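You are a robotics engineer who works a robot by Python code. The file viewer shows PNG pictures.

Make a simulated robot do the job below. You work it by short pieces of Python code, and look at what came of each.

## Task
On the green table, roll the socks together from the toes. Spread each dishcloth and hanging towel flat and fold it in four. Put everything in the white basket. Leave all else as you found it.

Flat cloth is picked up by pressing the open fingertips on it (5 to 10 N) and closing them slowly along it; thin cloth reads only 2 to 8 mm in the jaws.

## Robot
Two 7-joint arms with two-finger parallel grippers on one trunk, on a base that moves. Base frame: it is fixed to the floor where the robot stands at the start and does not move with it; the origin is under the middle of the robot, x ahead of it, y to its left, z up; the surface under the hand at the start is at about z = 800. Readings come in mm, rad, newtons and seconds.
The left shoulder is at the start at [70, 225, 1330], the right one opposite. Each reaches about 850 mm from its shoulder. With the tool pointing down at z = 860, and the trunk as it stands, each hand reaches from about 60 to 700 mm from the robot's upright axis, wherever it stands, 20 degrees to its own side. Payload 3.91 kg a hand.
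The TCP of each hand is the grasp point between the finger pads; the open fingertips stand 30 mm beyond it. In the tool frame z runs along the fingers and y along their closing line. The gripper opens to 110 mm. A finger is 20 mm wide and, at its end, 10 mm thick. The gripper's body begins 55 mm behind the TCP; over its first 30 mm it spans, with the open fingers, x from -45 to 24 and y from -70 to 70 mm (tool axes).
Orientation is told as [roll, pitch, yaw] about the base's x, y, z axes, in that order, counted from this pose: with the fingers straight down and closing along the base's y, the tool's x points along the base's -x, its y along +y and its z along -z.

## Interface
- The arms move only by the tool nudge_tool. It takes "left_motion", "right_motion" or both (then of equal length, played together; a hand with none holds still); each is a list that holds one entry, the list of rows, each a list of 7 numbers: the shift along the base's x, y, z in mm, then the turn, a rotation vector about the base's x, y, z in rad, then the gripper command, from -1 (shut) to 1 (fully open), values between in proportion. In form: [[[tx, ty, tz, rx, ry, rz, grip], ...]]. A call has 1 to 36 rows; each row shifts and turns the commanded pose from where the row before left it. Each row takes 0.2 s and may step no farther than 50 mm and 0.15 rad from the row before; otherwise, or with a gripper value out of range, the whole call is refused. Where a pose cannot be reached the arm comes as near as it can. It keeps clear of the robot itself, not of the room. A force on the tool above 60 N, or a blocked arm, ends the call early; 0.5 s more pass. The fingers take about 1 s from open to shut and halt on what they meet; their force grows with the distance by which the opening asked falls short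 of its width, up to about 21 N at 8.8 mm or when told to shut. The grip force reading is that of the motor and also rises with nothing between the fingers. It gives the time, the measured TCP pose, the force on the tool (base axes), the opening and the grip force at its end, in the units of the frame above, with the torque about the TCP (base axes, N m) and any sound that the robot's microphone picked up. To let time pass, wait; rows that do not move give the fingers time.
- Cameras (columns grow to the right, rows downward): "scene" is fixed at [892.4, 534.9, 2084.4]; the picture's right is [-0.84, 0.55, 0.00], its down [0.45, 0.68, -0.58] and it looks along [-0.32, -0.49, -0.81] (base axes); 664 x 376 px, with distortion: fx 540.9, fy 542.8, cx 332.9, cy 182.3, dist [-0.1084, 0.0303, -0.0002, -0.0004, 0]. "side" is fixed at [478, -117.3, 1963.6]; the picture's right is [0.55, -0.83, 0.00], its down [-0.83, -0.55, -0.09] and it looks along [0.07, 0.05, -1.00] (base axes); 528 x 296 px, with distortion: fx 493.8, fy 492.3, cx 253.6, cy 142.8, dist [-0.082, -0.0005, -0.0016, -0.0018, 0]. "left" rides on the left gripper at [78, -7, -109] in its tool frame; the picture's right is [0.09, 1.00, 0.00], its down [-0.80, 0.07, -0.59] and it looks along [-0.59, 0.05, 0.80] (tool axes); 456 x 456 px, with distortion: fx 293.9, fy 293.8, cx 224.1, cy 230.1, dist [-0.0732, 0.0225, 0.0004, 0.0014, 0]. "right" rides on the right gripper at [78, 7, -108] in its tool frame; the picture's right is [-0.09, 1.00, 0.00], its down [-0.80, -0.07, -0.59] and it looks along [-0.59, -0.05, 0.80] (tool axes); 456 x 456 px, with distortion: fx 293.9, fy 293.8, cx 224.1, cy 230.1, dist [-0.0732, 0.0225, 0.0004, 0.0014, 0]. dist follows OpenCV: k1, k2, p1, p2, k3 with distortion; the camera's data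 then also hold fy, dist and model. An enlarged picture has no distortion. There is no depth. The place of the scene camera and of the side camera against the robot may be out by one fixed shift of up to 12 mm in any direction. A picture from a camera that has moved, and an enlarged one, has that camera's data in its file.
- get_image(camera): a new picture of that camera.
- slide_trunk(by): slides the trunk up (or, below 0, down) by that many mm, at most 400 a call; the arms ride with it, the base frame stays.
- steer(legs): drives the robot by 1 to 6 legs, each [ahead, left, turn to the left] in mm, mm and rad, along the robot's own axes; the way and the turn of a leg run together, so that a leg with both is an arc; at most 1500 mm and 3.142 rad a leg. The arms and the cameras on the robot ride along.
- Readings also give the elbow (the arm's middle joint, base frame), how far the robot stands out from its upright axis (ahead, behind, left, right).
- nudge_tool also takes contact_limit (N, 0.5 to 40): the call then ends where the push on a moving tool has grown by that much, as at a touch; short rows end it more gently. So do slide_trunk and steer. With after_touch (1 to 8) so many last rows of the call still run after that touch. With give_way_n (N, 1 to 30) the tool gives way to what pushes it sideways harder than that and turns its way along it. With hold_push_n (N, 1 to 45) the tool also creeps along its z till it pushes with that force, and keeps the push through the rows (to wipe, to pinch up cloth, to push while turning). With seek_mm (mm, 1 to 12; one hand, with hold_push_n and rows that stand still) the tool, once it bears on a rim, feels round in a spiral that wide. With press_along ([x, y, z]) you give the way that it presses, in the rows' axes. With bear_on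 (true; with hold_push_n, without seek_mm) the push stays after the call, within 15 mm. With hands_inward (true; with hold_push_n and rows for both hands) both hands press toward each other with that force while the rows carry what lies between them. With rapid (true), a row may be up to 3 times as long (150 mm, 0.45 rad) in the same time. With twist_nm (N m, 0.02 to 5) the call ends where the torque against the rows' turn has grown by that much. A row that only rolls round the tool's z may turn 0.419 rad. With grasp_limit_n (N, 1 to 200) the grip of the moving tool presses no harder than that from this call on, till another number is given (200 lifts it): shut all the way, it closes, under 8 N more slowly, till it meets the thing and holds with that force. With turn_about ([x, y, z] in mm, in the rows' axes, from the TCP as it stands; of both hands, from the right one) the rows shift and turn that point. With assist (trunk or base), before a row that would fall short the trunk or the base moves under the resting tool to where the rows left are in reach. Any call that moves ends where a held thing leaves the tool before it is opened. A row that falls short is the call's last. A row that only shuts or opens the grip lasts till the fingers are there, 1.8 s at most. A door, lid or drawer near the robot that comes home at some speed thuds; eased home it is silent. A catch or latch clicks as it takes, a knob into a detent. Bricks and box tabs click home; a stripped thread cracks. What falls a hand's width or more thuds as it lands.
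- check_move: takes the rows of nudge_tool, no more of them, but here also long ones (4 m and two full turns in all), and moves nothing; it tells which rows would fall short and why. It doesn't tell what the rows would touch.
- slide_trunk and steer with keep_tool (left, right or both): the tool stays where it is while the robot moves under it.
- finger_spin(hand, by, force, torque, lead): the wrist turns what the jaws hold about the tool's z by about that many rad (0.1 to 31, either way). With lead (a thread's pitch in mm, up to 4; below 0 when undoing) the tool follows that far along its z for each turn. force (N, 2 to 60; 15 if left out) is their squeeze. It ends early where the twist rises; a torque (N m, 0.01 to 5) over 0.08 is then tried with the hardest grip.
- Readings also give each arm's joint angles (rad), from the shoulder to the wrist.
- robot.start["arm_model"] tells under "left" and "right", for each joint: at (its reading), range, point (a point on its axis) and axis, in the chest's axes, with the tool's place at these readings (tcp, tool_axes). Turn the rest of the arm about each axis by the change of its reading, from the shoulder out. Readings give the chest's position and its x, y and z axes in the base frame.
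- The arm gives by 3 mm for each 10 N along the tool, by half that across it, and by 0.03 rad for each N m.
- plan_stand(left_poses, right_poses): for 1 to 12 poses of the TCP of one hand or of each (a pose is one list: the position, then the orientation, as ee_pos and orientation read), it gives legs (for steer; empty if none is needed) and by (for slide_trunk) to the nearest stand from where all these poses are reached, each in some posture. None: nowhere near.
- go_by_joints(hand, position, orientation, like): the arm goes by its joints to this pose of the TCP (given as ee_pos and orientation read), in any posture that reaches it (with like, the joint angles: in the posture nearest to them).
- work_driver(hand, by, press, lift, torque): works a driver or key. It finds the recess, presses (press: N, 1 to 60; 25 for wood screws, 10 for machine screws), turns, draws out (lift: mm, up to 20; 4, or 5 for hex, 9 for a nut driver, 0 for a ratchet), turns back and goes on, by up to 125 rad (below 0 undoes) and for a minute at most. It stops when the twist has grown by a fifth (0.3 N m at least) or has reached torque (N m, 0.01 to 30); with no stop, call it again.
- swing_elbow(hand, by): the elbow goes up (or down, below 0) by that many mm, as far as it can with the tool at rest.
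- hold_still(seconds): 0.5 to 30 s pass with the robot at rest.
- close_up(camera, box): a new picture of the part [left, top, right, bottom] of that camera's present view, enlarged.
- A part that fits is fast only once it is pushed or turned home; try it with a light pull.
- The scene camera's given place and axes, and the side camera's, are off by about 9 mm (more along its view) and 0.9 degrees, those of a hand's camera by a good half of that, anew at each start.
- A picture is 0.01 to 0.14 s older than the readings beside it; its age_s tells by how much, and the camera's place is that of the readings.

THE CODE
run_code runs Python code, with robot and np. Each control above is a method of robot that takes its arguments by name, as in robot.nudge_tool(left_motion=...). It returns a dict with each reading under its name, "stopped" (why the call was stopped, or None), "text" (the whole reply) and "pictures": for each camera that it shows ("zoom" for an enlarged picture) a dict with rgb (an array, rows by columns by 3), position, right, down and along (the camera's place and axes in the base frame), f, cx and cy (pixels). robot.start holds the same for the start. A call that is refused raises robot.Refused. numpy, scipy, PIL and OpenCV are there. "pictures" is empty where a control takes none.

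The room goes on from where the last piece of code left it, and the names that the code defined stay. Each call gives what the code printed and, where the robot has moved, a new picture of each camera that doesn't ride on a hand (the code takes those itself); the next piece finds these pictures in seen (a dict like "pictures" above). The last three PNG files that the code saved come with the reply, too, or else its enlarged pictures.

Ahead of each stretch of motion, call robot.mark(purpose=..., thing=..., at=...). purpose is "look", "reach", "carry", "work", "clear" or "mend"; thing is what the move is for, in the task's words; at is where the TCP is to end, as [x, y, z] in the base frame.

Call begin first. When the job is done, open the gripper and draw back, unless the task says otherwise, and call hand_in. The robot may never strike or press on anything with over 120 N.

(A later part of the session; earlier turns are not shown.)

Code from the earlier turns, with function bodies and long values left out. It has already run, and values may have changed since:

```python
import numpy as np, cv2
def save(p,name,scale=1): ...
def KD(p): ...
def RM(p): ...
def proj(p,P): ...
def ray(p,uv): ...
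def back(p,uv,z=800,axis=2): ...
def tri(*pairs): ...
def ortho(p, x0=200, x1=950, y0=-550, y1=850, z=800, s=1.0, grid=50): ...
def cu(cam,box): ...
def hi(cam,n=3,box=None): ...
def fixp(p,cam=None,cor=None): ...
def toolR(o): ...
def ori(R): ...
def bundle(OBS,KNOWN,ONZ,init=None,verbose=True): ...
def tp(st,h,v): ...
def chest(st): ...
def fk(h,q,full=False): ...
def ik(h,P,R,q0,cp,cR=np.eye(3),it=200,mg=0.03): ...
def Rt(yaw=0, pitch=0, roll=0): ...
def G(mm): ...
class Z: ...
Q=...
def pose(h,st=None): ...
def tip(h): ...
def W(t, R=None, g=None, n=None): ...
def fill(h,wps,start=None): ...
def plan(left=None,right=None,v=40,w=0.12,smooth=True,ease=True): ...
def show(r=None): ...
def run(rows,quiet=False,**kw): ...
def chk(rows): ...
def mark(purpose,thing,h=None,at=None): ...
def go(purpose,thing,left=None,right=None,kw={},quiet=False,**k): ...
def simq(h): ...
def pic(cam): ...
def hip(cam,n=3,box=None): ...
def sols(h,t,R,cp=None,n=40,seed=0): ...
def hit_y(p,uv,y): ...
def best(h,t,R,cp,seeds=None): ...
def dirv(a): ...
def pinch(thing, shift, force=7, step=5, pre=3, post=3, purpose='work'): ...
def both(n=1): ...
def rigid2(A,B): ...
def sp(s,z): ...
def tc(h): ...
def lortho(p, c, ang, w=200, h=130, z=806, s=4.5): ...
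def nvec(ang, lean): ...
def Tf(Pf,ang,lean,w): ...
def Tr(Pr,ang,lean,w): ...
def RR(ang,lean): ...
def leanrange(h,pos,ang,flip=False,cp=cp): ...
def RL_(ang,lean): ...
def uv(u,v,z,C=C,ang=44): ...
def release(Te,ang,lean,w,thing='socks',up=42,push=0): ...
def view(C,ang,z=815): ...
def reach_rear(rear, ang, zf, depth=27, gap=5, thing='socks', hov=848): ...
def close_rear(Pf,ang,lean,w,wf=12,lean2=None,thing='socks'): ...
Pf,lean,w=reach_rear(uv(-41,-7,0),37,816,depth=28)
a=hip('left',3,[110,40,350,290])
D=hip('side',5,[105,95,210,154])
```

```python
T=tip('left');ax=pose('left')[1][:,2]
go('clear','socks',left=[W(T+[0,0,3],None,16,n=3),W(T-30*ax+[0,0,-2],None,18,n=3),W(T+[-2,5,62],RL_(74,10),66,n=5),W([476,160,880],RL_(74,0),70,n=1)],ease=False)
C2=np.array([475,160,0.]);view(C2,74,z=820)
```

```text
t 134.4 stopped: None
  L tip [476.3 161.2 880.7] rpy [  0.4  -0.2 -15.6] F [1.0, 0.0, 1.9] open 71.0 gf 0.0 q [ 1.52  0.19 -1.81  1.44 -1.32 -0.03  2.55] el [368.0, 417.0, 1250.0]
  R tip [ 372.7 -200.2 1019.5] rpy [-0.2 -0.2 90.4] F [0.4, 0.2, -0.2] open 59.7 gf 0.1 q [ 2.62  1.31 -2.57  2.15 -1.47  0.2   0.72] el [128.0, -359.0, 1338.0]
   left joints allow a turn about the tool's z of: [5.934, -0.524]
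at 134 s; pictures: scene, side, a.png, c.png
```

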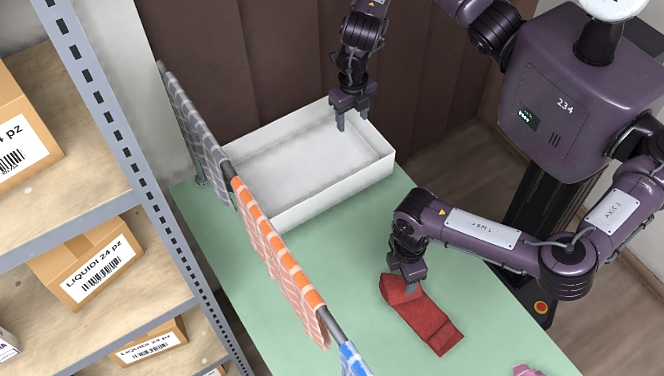

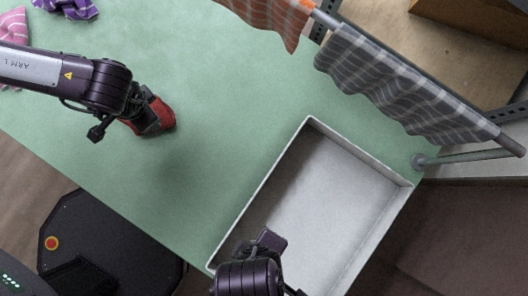

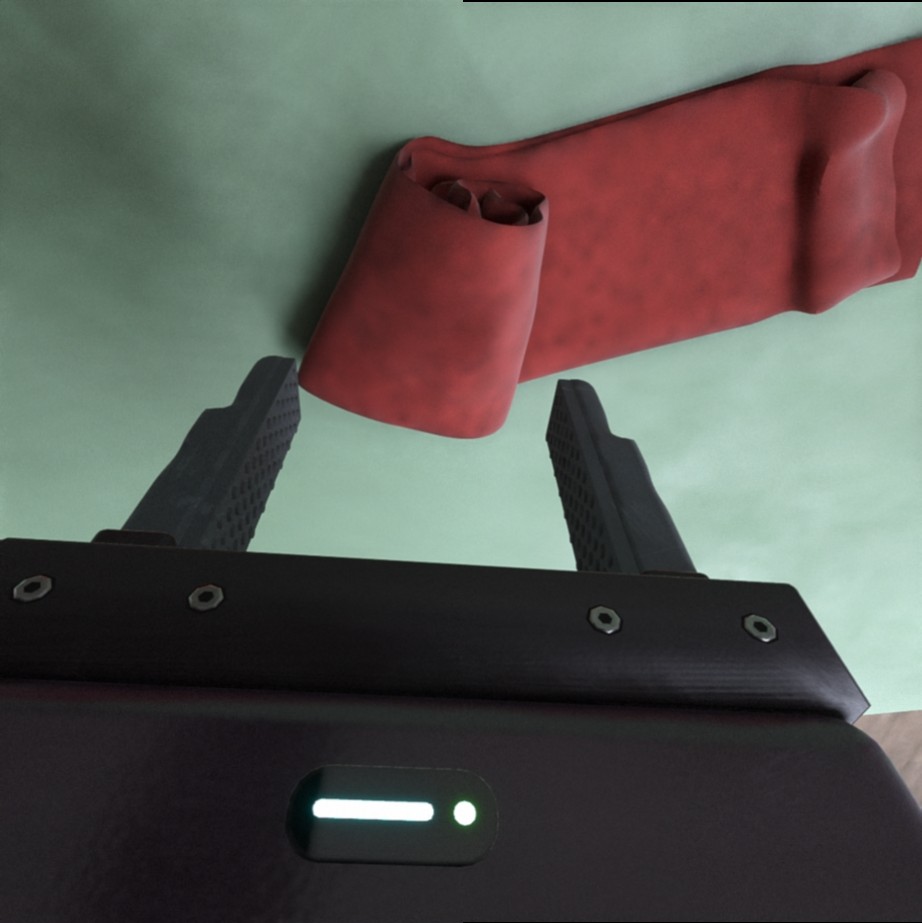

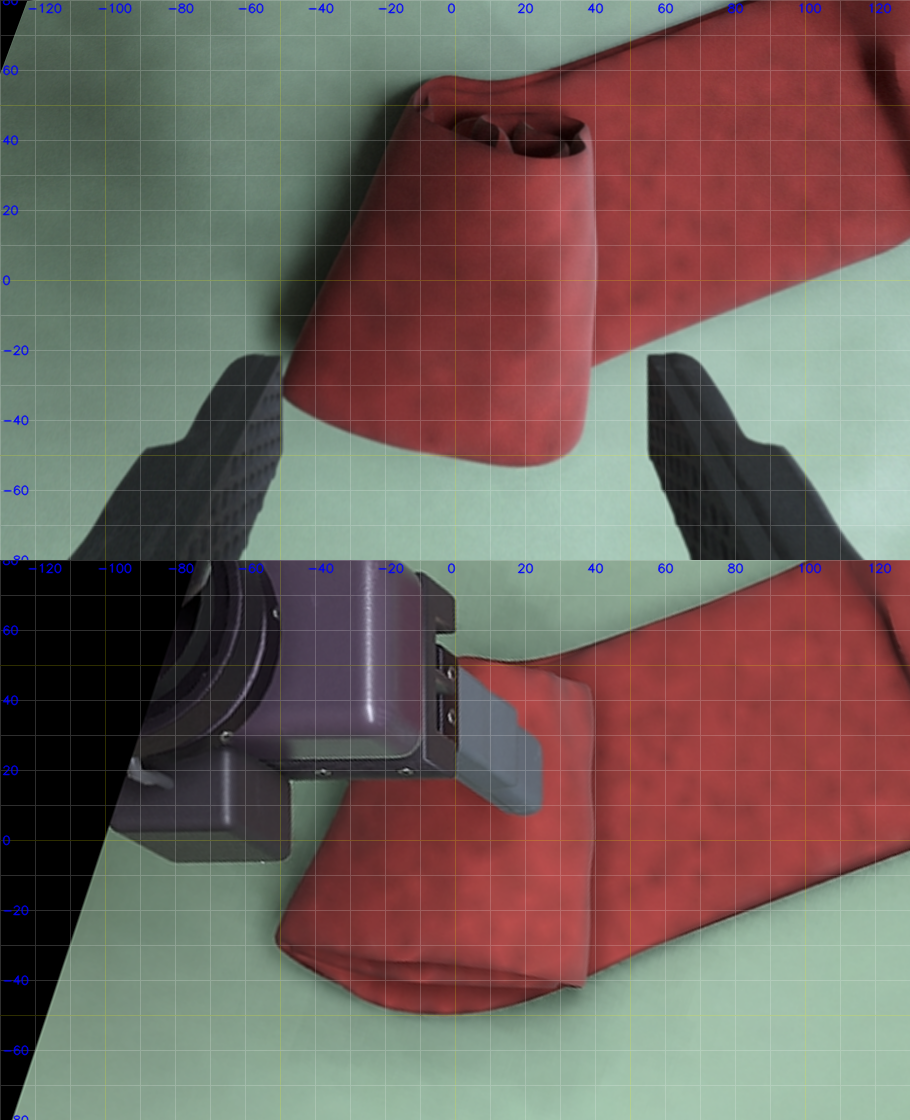

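```python
def uv2(u,v,z): return uv(u,v,z,C2,74)
ang=68
T0=uv2(3,4,809)
go('reach','socks',left=[W(T0+[-1,-3,40],RL_(ang,-4),84,n=2),W(T0,RL_(ang,-7),84,n=4),W(None,n=1)])
a=hip('left',2);save(a,'a.png',.8)
if Q.st['left_ft_force'][2]<6:
    go('work','socks',left=[W(uv2(8,3,808),RL_(ang,-10),50,n=4),W(uv2(14,3,811),RL_(ang+2,-20),20,n=4),W(uv2(14,3,811),RL_(ang+2,-24),12,n=2),W(None,n=2)],ease=False,smooth=False)
    a=hip('left',2);save(a,'b.png',.8)
    S=hip('scene',6,[355,255,465,317]);save(S,'c.png',1.3)
```

```text
t 136.1 stopped: None
  L tip [471.1 162.7 808.6] rpy [  6.9   0.3 -22.2] F [-1.5, 1.4, 2.3] open 84.0 gf 0.0 q [ 1.41  0.06 -1.94  1.28 -1.26 -0.13  2.44] el [366.0, 378.0, 1216.0]
  R tip [ 372.6 -201.4 1019. ] rpy [-0.2 -0.2 90.4] F [0.0, -1.3, 0.5] open 59.7 gf 0.1 q [ 2.62  1.31 -2.57  2.15 -1.47  0.2   0.72] el [128.0, -359.0, 1338.0]
   left joints allow a turn about the tool's z of: [5.76, -0.698]
t 139.6 stopped: None
  L tip [476.4 174.8 811.1] rpy [ 23.9  -0.2 -20.1] F [1.1, -1.3, 2.3] open 14.6 gf 6.5 q [ 1.4  -0.18 -2.05  1.1  -1.44 -0.19  2.57] el [357.0, 308.0, 1213.0]
  R tip [ 372.6 -201.4 1019. ] rpy [-0.2 -0.2 90.4] F [-0.9, -1.7, 0.5] open 59.7 gf 0.1 q [ 2.62  1.31 -2.57  2.15 -1.46  0.2   0.72] el [129.0, -359.0, 1339.0]
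   left joints allow a turn about the tool's z of: [2.618, -0.349]
at 140 s; pictures: scene, side, a.png, b.png, c.png
```

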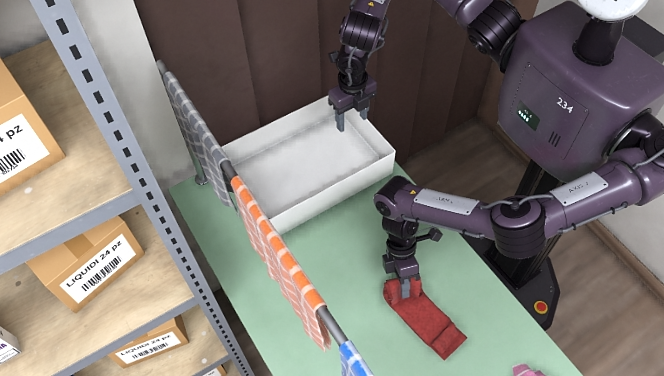

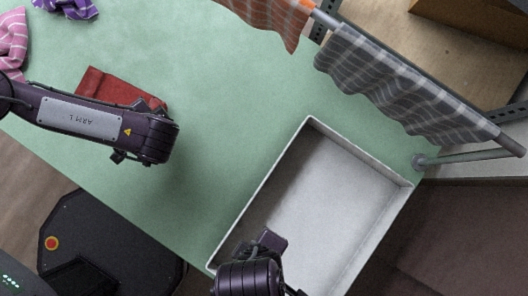

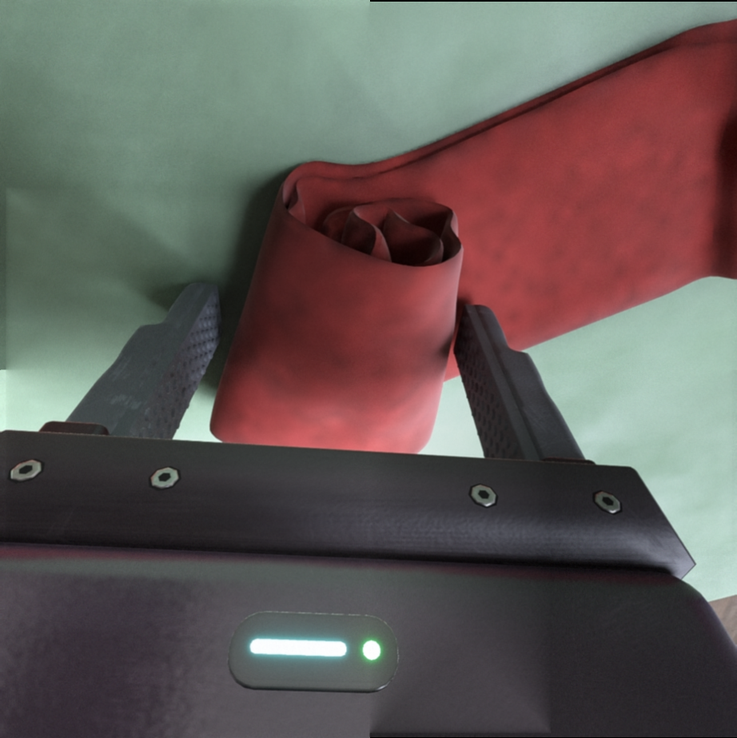

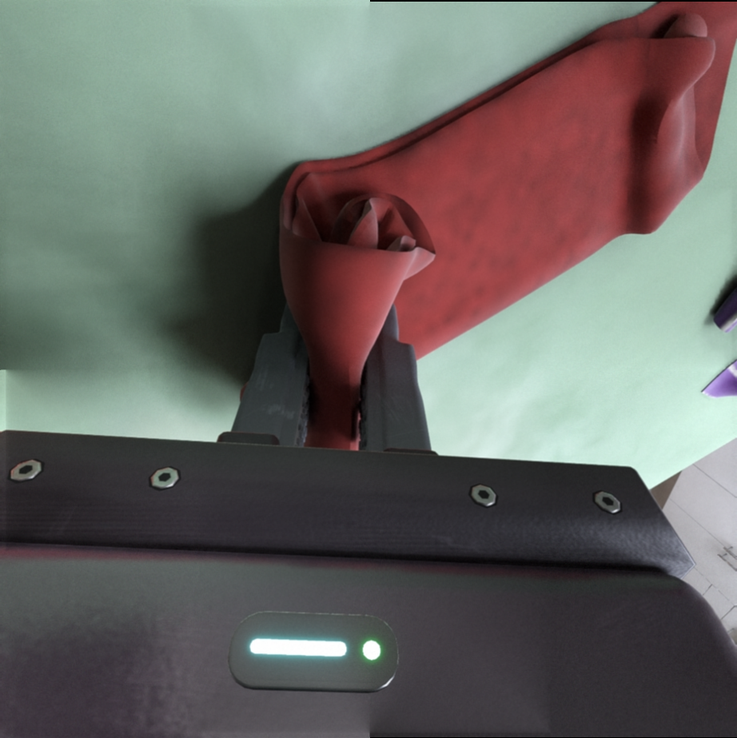

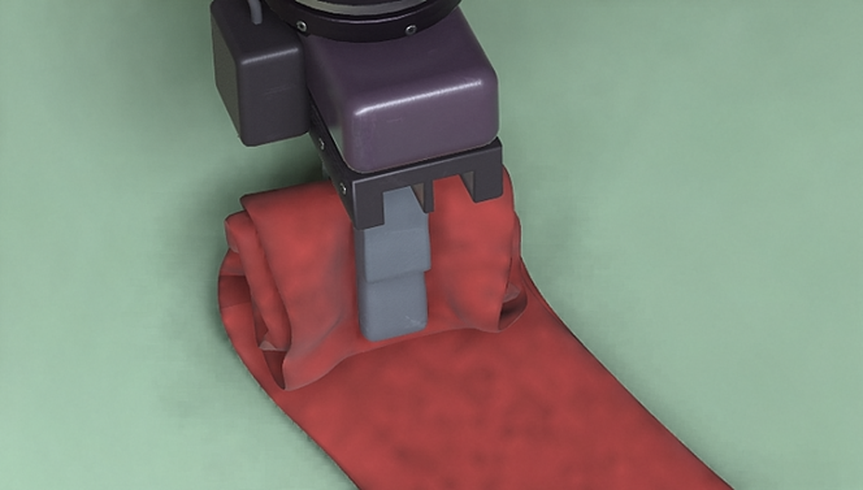

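```python
Te=np.array([476,192,826.])
go('work','socks',left=[W([476,172,828],RL_(76,0),n=3),W([476,180,834],RL_(84,32),n=3),W(Te,RL_(88,56),n=3)])
a=hip('left',2);save(a,'b.png',.8)
D=hip('side',5,[85,80,190,139]);save(D,'c.png',1.5)
```

```text
t 143.0 stopped: None
  L tip [475.4 192.3 825.8] rpy [-55.8   0.4  -1.9] F [0.9, 0.2, 1.5] open 13.8 gf 4.9 q [ 1.04  0.77 -1.66  1.44 -0.52  0.52  2.2 ] el [267.0, 573.0, 1152.0]
  R tip [ 372.7 -201.  1019.1] rpy [-0.2 -0.2 90.4] F [1.0, -0.1, 0.0] open 59.7 gf 0.0 q [ 2.62  1.31 -2.57  2.15 -1.47  0.2   0.72] el [128.0, -359.0, 1337.0]
   left joints allow a turn about the tool's z of: [5.76, -1.396]
at 143 s; pictures: scene, side, b.png, c.png
```

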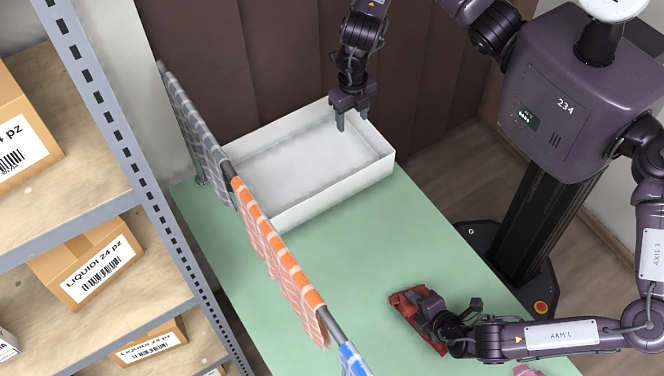

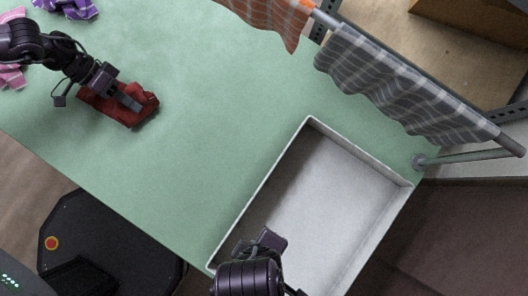

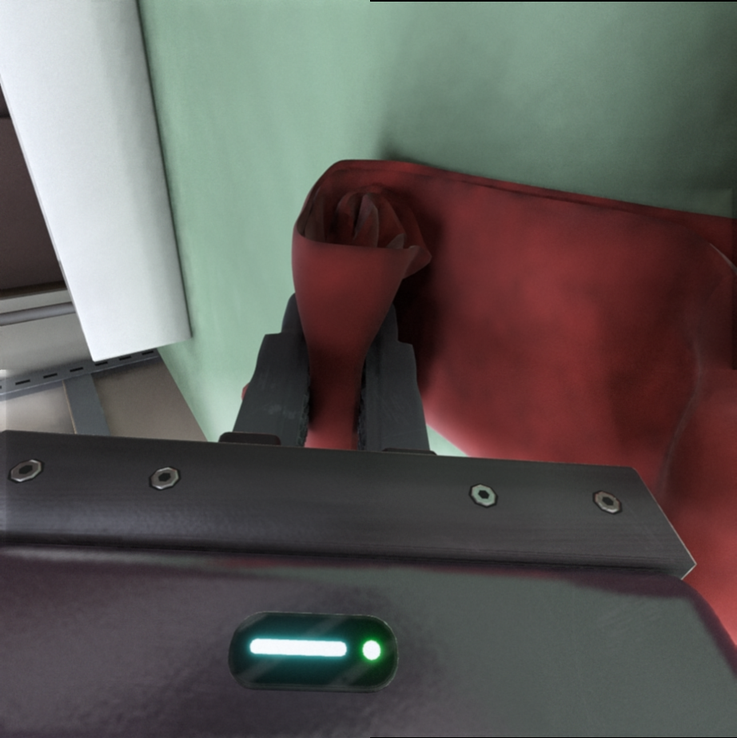

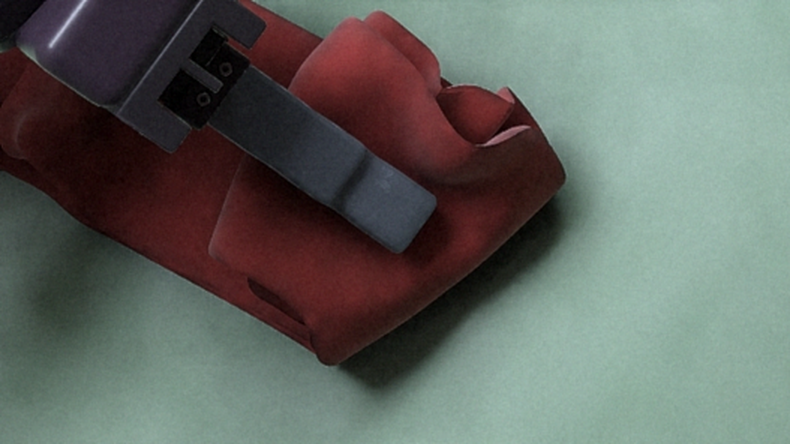

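```python
def release2(Te,ang,lean,w,thing='socks',push=14,top=838,up=50,wend=76):
    Pr=Te-w/2*nvec(ang,lean);d=dirv(ang)
    def P(f,z): p=Pr+d*push*f;p[2]=z;return p
    go('clear',thing,left=[W(Tr(P(.15,Pr[2]+4),ang,lean-8,w+12),RL_(ang,lean-8),w+17,n=3),W(Tr(P(.5,top),ang,32,46),RL_(ang,32),52,n=3),W(Tr(P(1,top),ang,18,wend-4),RL_(ang,18),wend,n=3),W(Tr(P(.8,top+up),ang,0,wend),RL_(ang,0),wend,n=3)],ease=False)
release2(Te,88,56,14)
C3=np.array([475,215,0.]);view(C3,90,z=820)
```

```text
t 145.8 stopped: None
  L tip [477.7 236.9 887.8] rpy [ 0.  -0.3 -2.2] F [2.7, -0.7, 2.1] open 76.4 gf 0.1 q [ 1.52  0.44 -1.8   1.6  -1.32 -0.05  2.69] el [350.0, 487.0, 1255.0]
  R tip [ 372.6 -201.6 1018.7] rpy [-0.2 -0.3 90.4] F [-0.3, -0.5, 1.2] open 59.7 gf 0.1 q [ 2.61  1.31 -2.57  2.15 -1.46  0.2   0.72] el [128.0, -359.0, 1339.0]
   left joints allow a turn about the tool's z of: [5.934, -0.349]
at 146 s; pictures: scene, side, a.png, c.png
```

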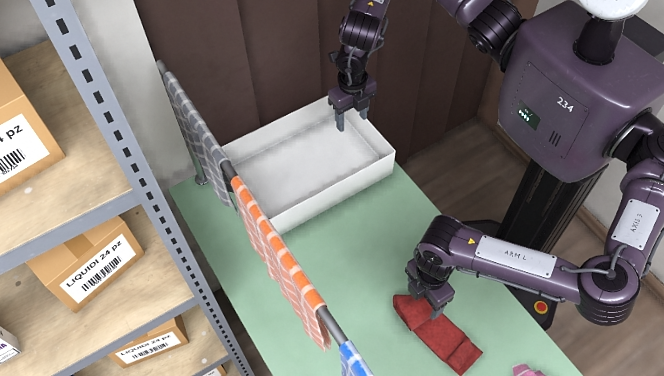

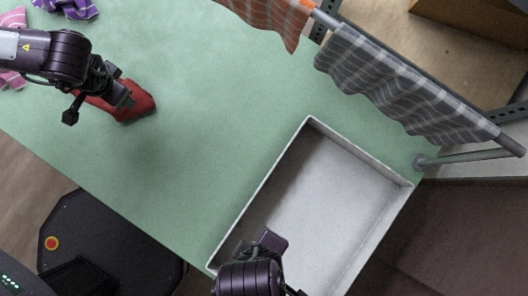

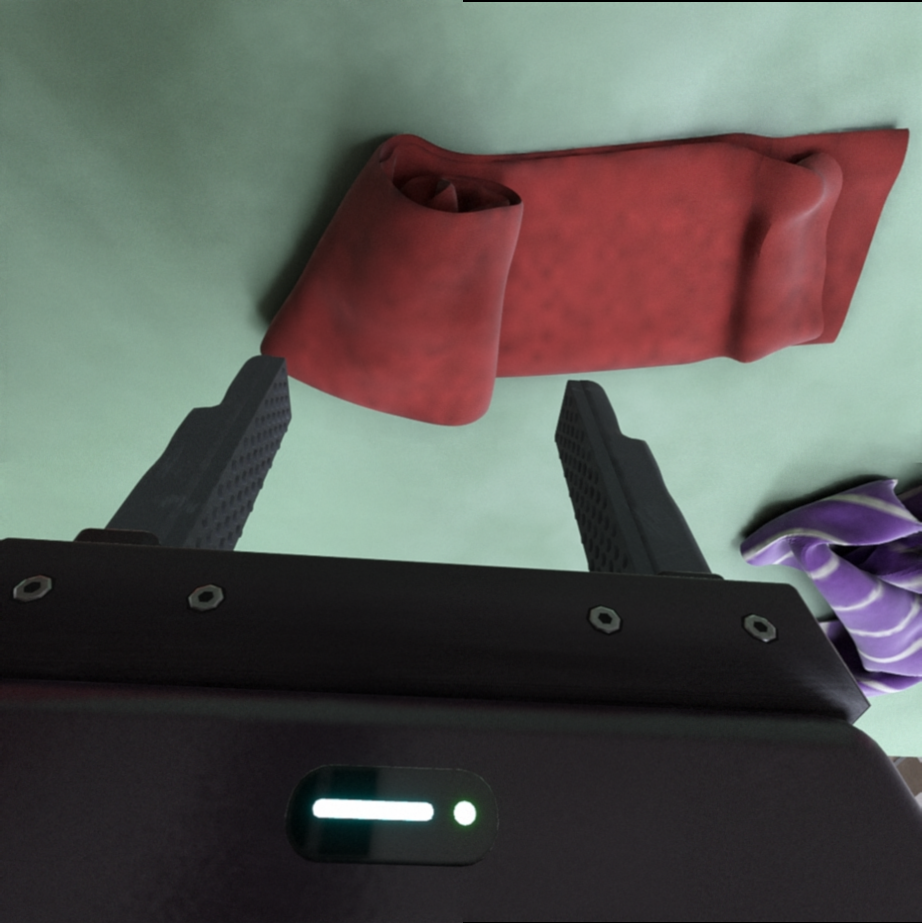

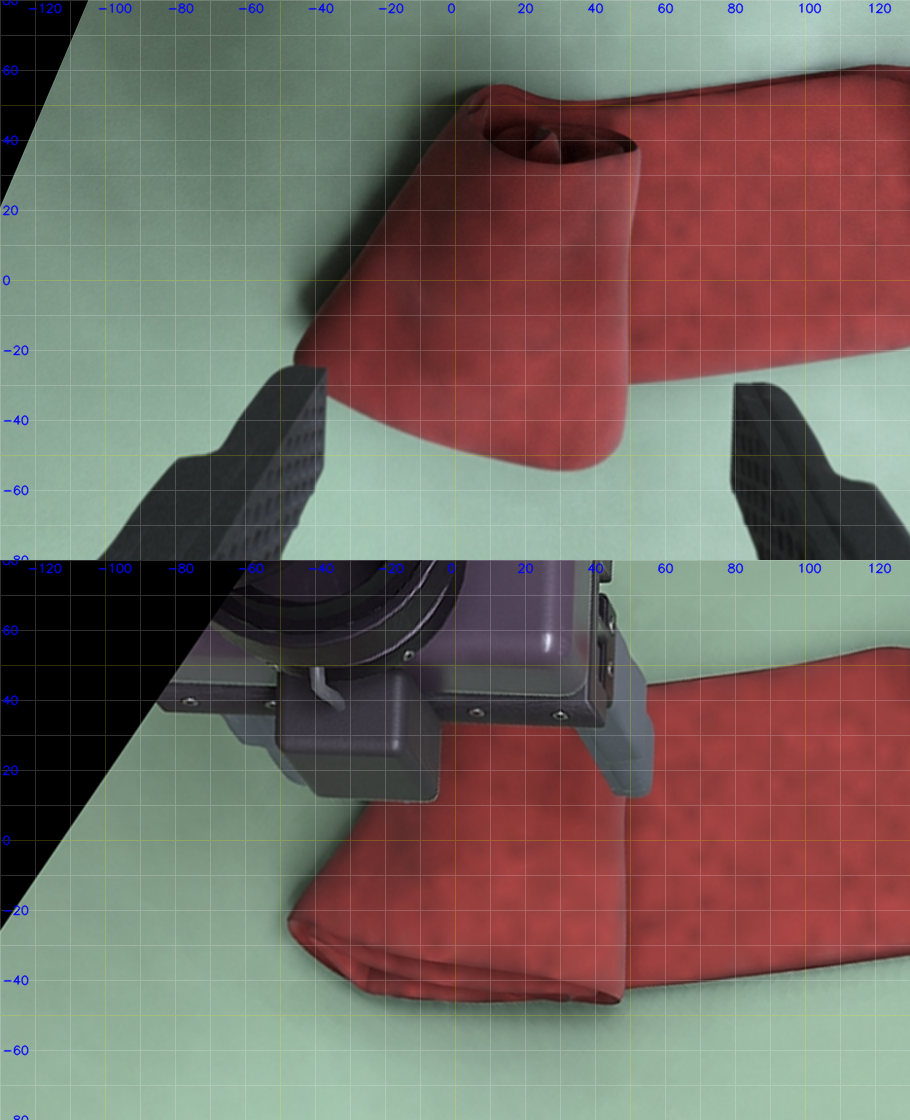

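```python
def RE(ang,lean): return Rt(ang,-lean,0)   # closing line along the roll's axis, camera behind; lean>0: wrist ahead
cp,cR=chest(Q.st)
for pos in ([472,240,820],[472,280,820]):
    q=np.array(Q.st['left_joint angles']);q[6]-=4.6
    q0,e=ik('left',np.array(pos)+[0,0,30],RE(92,0),q,cp);print(q0.round(2),e)
    for sg in (-1,1):
        q=q0;l=0
        while abs(l)<85:
            R=RE(92,l+sg*3);q2,e=ik('left',np.array(pos)-18*R[:,2],R,q,cp,it=80)
            if e>2: break
            q=q2;l+=sg*3
        print(pos,l,q.round(2),RE(92,l)[:,2].round(2))
a=hip('left',4,[100,40,300,230]);save(a,'a.png',1)
S=hip('scene',6,[370,270,480,376]);save(S,'b.png',1.2)
D=hip('side',6,[85,80,173,130]);save(D,'c.png',1.5)
```

```text
[ 1.41  0.39 -1.88  1.48 -1.19 -0.11 -2.02] 0.00033620715542259254
[472, 240, 820] -36 [ 1.44 -0.36 -2.47  0.89 -1.44  0.28 -1.86] [-0.02  0.59 -0.81]
[472, 240, 820] 87 [ 0.72  0.68 -1.53  1.01 -0.11  1.17 -2.5 ] [ 0.03 -1.   -0.05]
[ 1.42  0.51 -1.9   1.54 -1.17 -0.11 -2.08] 0.0004400202420881031
[472, 280, 820] -39 [ 1.46 -0.29 -2.49  0.98 -1.44  0.24 -1.85] [-0.02  0.63 -0.78]
[472, 280, 820] 87 [ 0.72  0.72 -1.53  0.97 -0.14  1.25 -2.52] [ 0.03 -1.   -0.05]
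at 146 s; pictures: a.png, b.png, c.png
```

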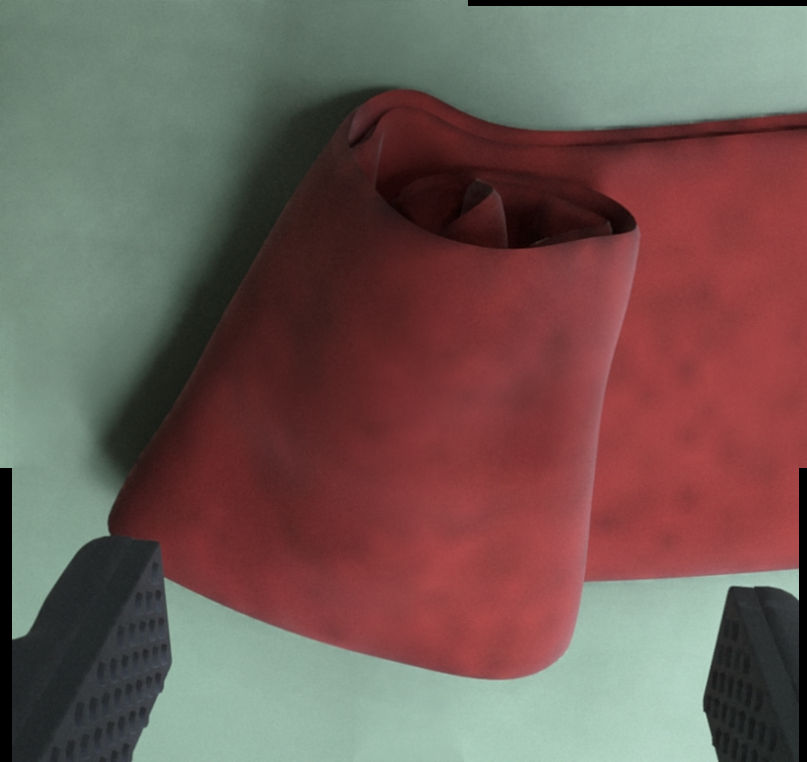

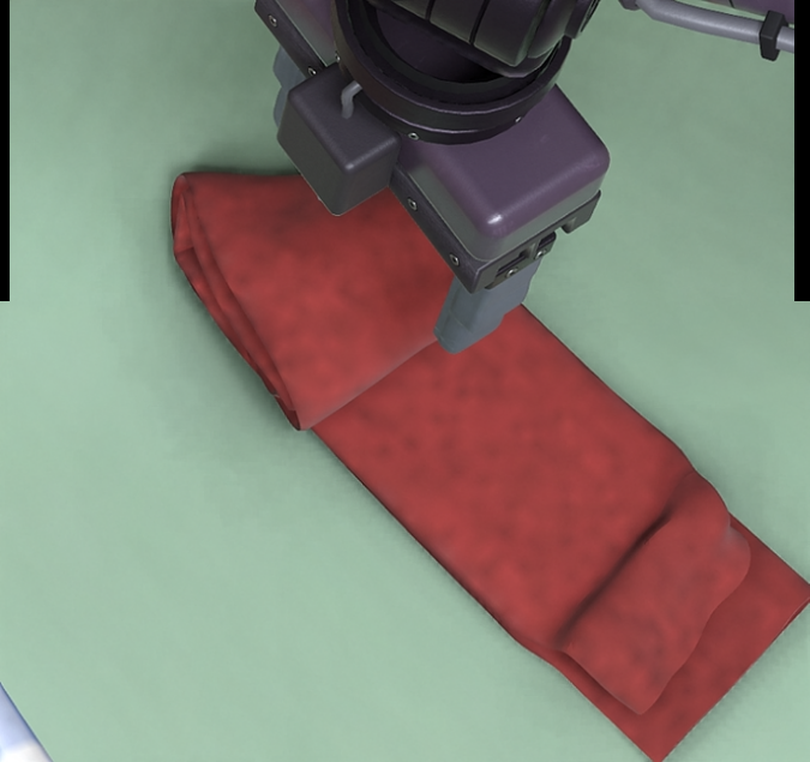

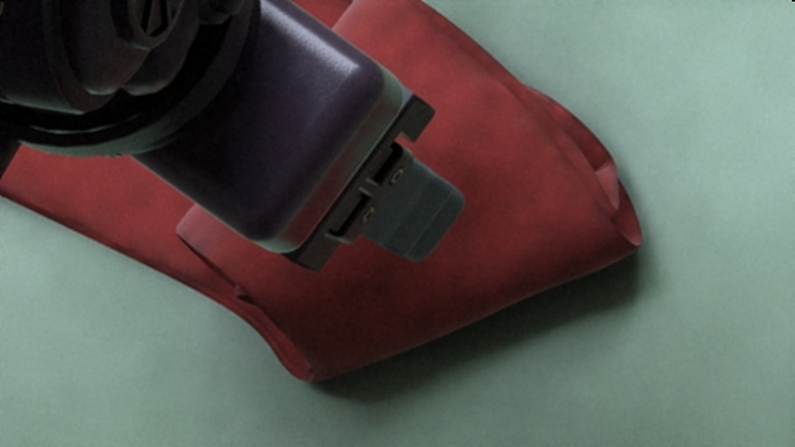

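```python
Dz=dict(D);
def sc(uv,k): return (uv[0]/k,uv[1]/k)
print('inner front',tri((a,(637,230)),(D,sc((178,232),1.5))))
print('inner rear',tri((a,(375,100)),(D,sc((312,380),1.5))))
print('heel tip',tri((a,(108,522)),(D,sc((640,243),1.5)),(S,sc((182,176),1.2))))
print('outer front',back(S,sc((302,428),1.2),815),back(S,sc((302,428),1.2),825))
print('cuff',back(S,[sc((658,762),1.2),sc((810,597),1.2)],802))
y0=np.degrees(Q.st['left_orientation'][2]);tot=np.radians(91-360-y0);n=int(np.ceil(abs(tot)/0.41))
mark('reach','socks',at=pose('left')[0])
run({'left':[[0,0,0,0,0,tot/n,1.0]]*n})
a=hip('left',2);save(a,'a.png',1)
save(lortho(a,C3,90,w=260,h=160,z=818,s=3.5),'c.png')
```

```text
inner front (array([435.7, 265.9, 828.7]), [0.6, 0.6])
inner rear (array([421.9, 221.4, 804.5]), [0.7, 0.7])
heel tip (array([498.4, 166.9, 816. ]), [0.6, 1.4, 1.3])
outer front [518.28106646 261.0721429  815.        ] [521.30418752 263.17081409 825.        ]
cuff [[487.96455073 409.50910529 802.        ]
 [410.75801954 397.58175086 802.        ]]
t 148.6 stopped: None
  L tip [477.7 237.  887.6] rpy [ 0.1  0.1 90.7] F [2.1, 0.6, 1.9] open 109.9 gf 0.1 q [ 1.83  0.31 -2.22  1.66 -0.98  0.2  -1.8 ] el [354.0, 454.0, 1334.0]
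  R tip [ 372.8 -201.3 1019. ] rpy [-0.2 -0.2 90.4] F [0.4, -0.8, 1.9] open 59.7 gf 0.0 q [ 2.62  1.31 -2.57  2.15 -1.47  0.2   0.72] el [128.0, -359.0, 1338.0]
   left joints allow a turn about the tool's z of: [1.396, -4.887]
at 149 s; pictures: scene, side, a.png, c.png
```

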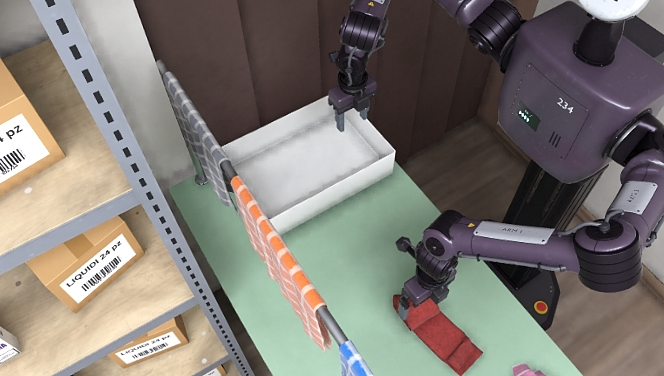

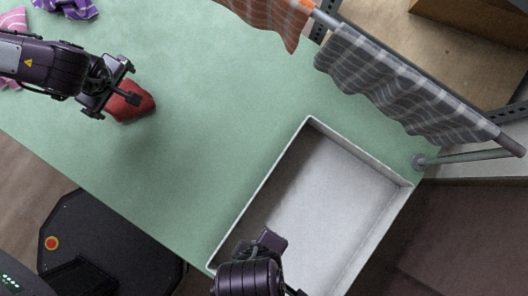

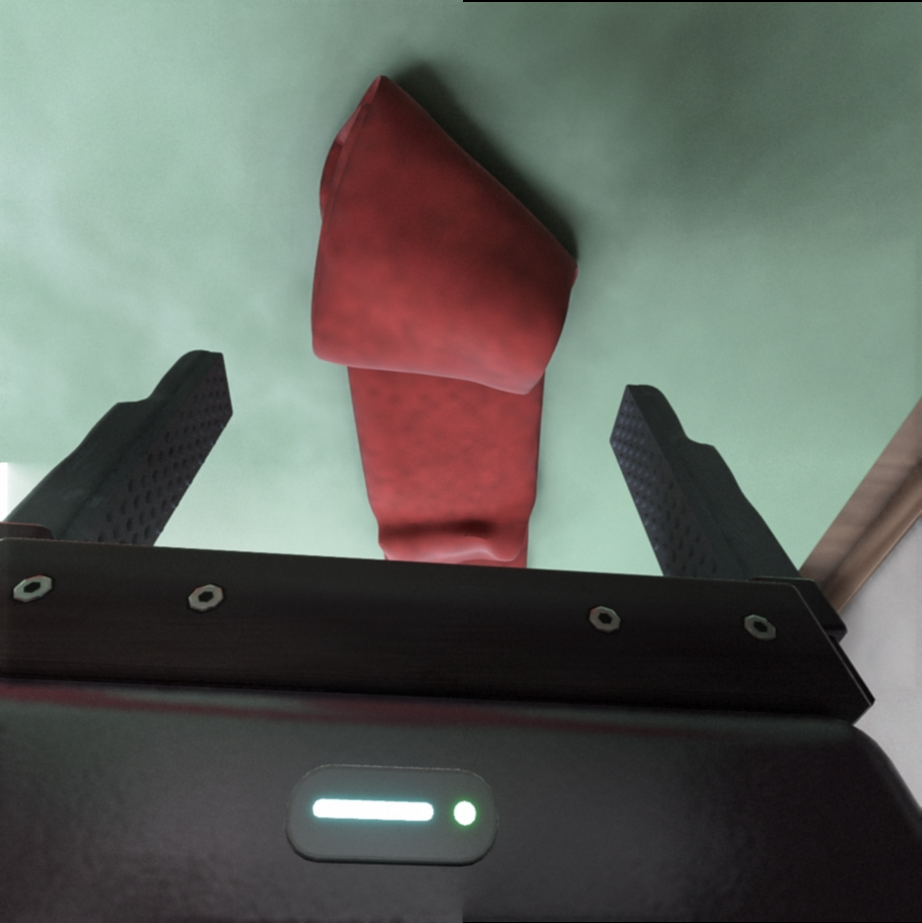

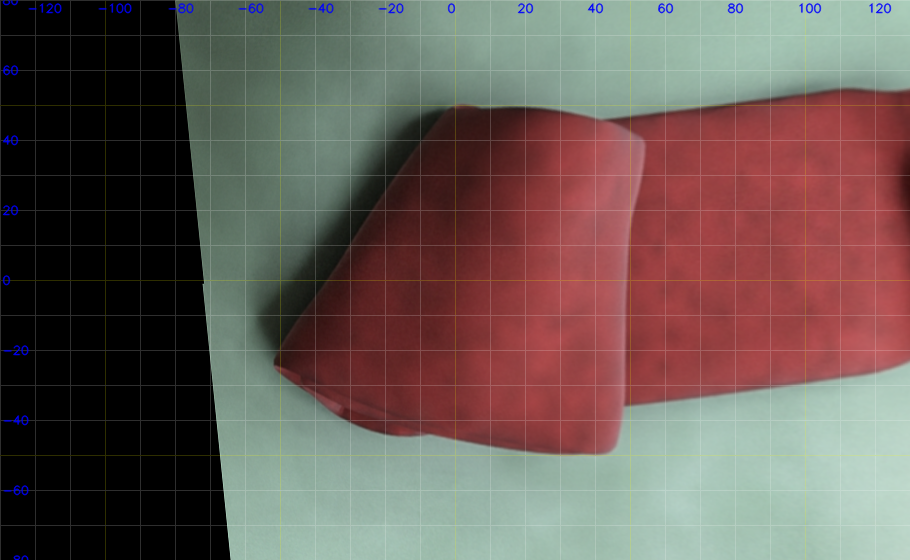

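```python
def TE(c,ang,lean,d=10): return np.array(c,float)+d*RE(ang,lean)[:,2]
c0=np.array([475.5,245,819.])
rows=plan(left=[W(TE(c0,91,-26,-32),RE(91,-26),110,n=3),W(TE(c0,91,-32),RE(91,-32),110,n=4)]);chk(rows);mark('reach','socks');run(rows)
a=hip('left',2);save(a,'a.png',.8)
go('work','socks',left=[W(None,None,76,n=5),W(None,n=2)],ease=False)
a=hip('left',2);save(a,'b.png',.8)
S=hip('scene',6,[370,270,480,332]);save(S,'c.png',1.2)
```

```text
9 rows: every row is in reach
t 150.8 stopped: None
  L tip [475.9 250.2 810.2] rpy [ -0.3 -32.1  91.1] F [1.4, -1.1, 2.7] open 109.9 gf 0.0 q [ 1.53 -0.28 -2.44  1.07 -1.34  0.26 -1.79] el [354.0, 284.0, 1245.0]
  R tip [ 372.8 -201.2 1019.2] rpy [-0.2 -0.2 90.4] F [0.3, 0.1, -0.8] open 59.7 gf 0.0 q [ 2.62  1.31 -2.57  2.15 -1.47  0.2   0.72] el [128.0, -359.0, 1338.0]
   left joints allow a turn about the tool's z of: [1.222, -4.887]
t 158.6 stopped: None
  L tip [476.1 250.7 810.7] rpy [ -0.4 -32.1  91.2] F [0.4, -0.4, 2.1] open 75.3 gf 0.4 q [ 1.54 -0.27 -2.44  1.07 -1.34  0.26 -1.79] el [355.0, 285.0, 1246.0]
  R tip [ 372.7 -201.4 1019. ] rpy [-0.2 -0.2 90.4] F [0.2, 0.2, -0.9] open 59.7 gf 0.0 q [ 2.62  1.31 -2.57  2.15 -1.47  0.2   0.72] el [128.0, -359.0, 1338.0]
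   left joints allow a turn about the tool's z of: [1.222, -4.887]
at 167 s; pictures: scene, side, a.png, b.png, c.png
```

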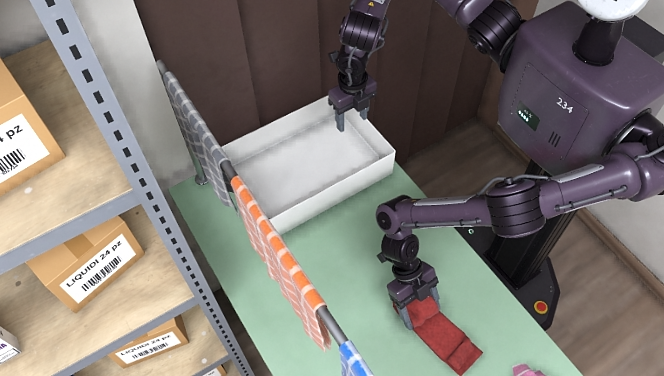

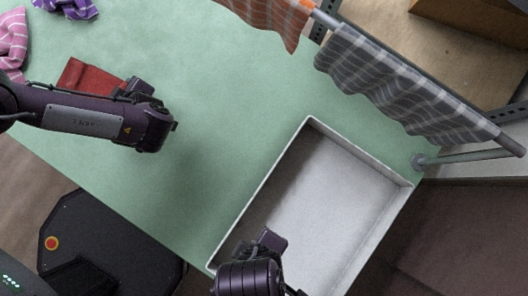

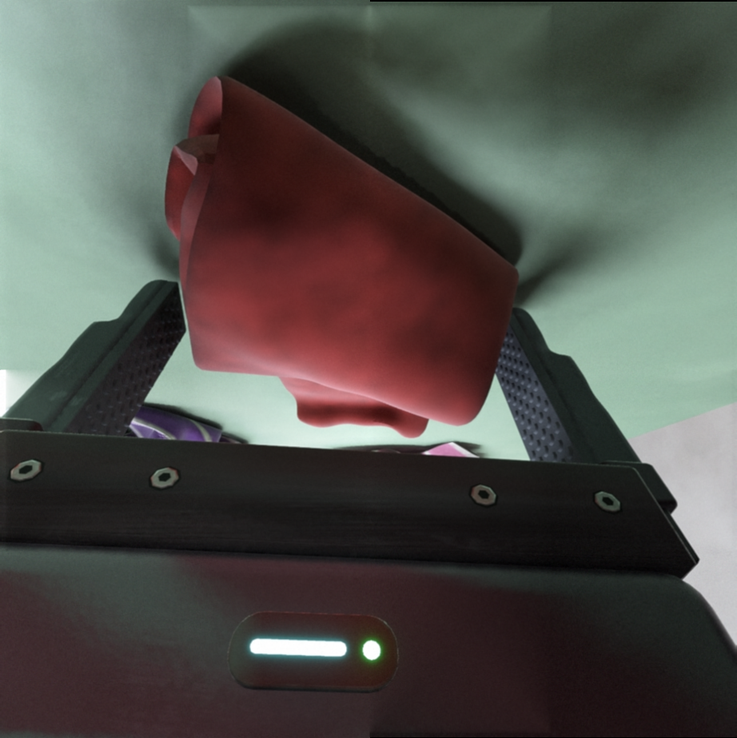

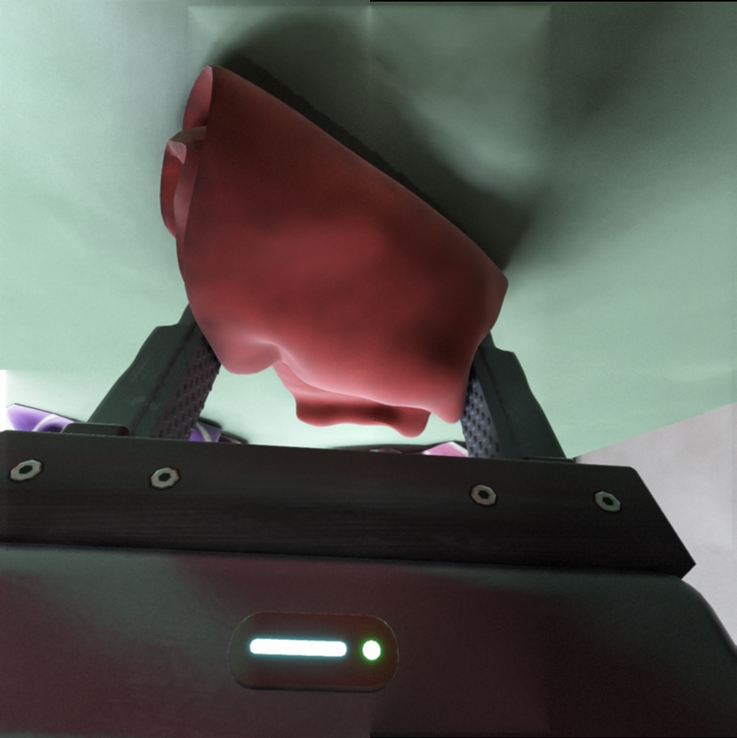

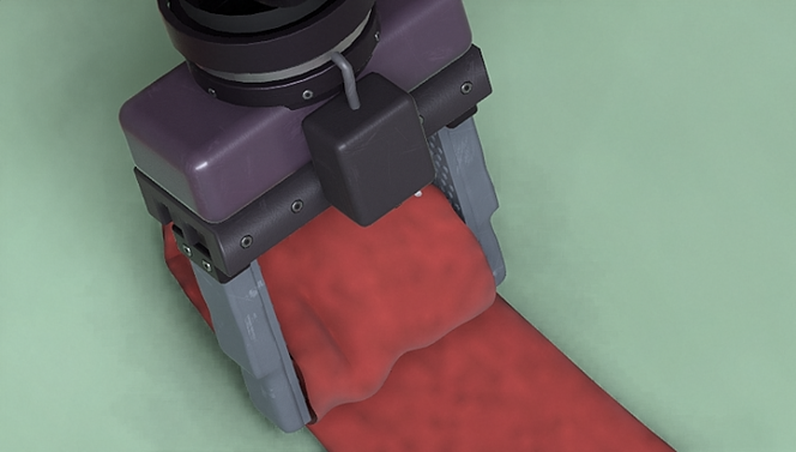

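```python
go('work','socks',left=[W(None,None,66,n=2),W(TE([475,246,832],92,-5),RE(92,-5),n=4),W(TE([474,247,838],93,25),RE(93,25),n=4)])
a=pic('left');save(a,'a.png',1.6)
S=hip('scene',6,[370,270,480,332]);save(S,'c.png',1.2)
D=hip('side',6,[85,80,173,130]);save(D,'b.png',1.5)
```

```text
t 171.5 stopped: None
  L tip [473.8 243.6 829.1] rpy [-0.3 25.  92.7] F [0.3, -0.5, 0.8] open 65.6 gf 0.2 q [ 1.57  0.68 -2.17  1.69 -0.6   0.15 -2.09] el [314.0, 554.0, 1260.0]
  R tip [ 372.8 -201.  1019.1] rpy [-0.2 -0.2 90.4] F [-0.7, 0.4, 0.5] open 59.7 gf 0.0 q [ 2.62  1.31 -2.57  2.15 -1.47  0.2   0.72] el [128.0, -359.0, 1337.0]
   left joints allow a turn about the tool's z of: [1.047, -5.585]
at 172 s; pictures: scene, side, a.png, c.png, b.png
```

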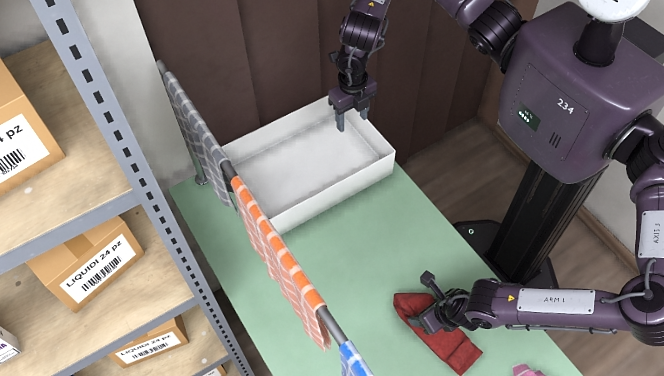

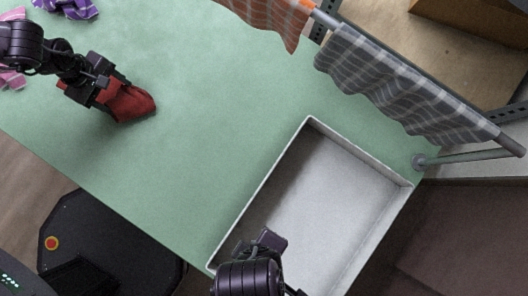

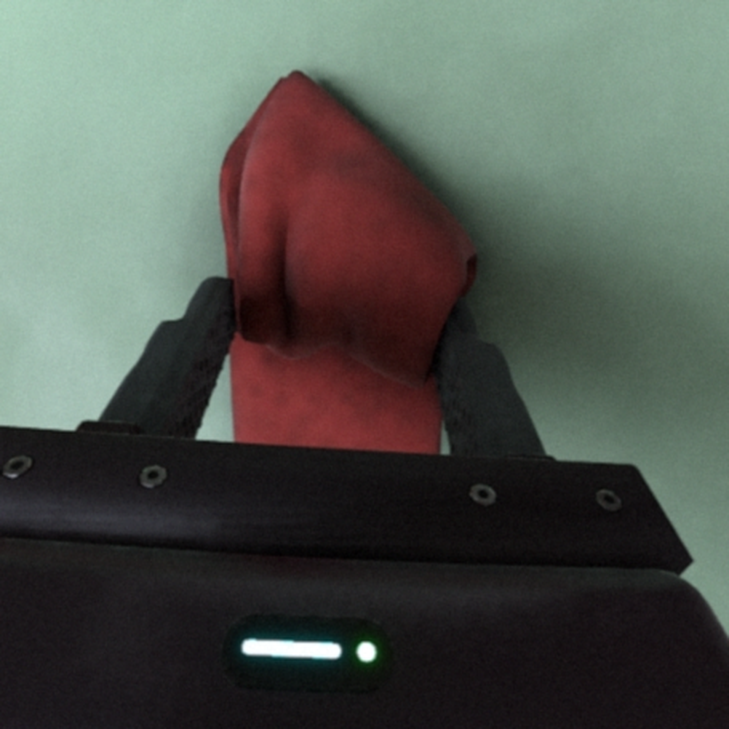

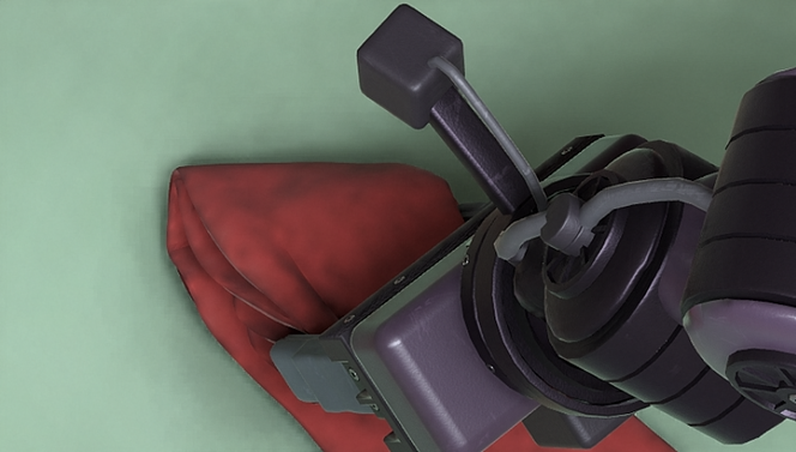

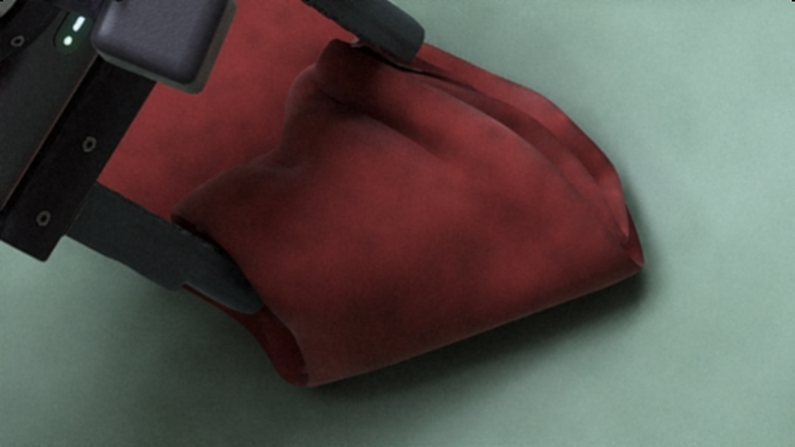

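```python
go('mend','socks',left=[W(TE([475,246,820],92,25),RE(92,25),n=3),W(None,None,104,n=4),W([475,238,868],RE(90,5),104,n=3),W([476,208,866],RE(86,-18),22,n=4)],ease=False)
a=hip('left',2);save(a,'a.png',.8)
S=hip('scene',6,[370,270,480,376]);save(S,'b.png',1.)
save(np.vstack([lortho(a,C3,90,w=260,h=160,z=818,s=3.5),lortho(S,C3,90,w=260,h=160,z=818,s=3.5)]),'c.png')
```

```text
t 176.5 stopped: None
  L tip [476.  205.9 866.5] rpy [  0.3 -18.1  86. ] F [0.8, 1.9, 0.9] open 21.6 gf 0.1 q [ 1.72 -0.08 -2.22  1.36 -1.26  0.22 -1.8 ] el [366.0, 339.0, 1302.0]
  R tip [ 372.6 -201.5 1019. ] rpy [-0.2 -0.2 90.4] F [0.5, -0.6, -0.8] open 59.7 gf 0.0 q [ 2.62  1.31 -2.57  2.15 -1.47  0.21  0.72] el [128.0, -359.0, 1336.0]
   left joints allow a turn about the tool's z of: [1.396, -4.887]
at 177 s; pictures: scene, side, a.png, b.png, c.png
```

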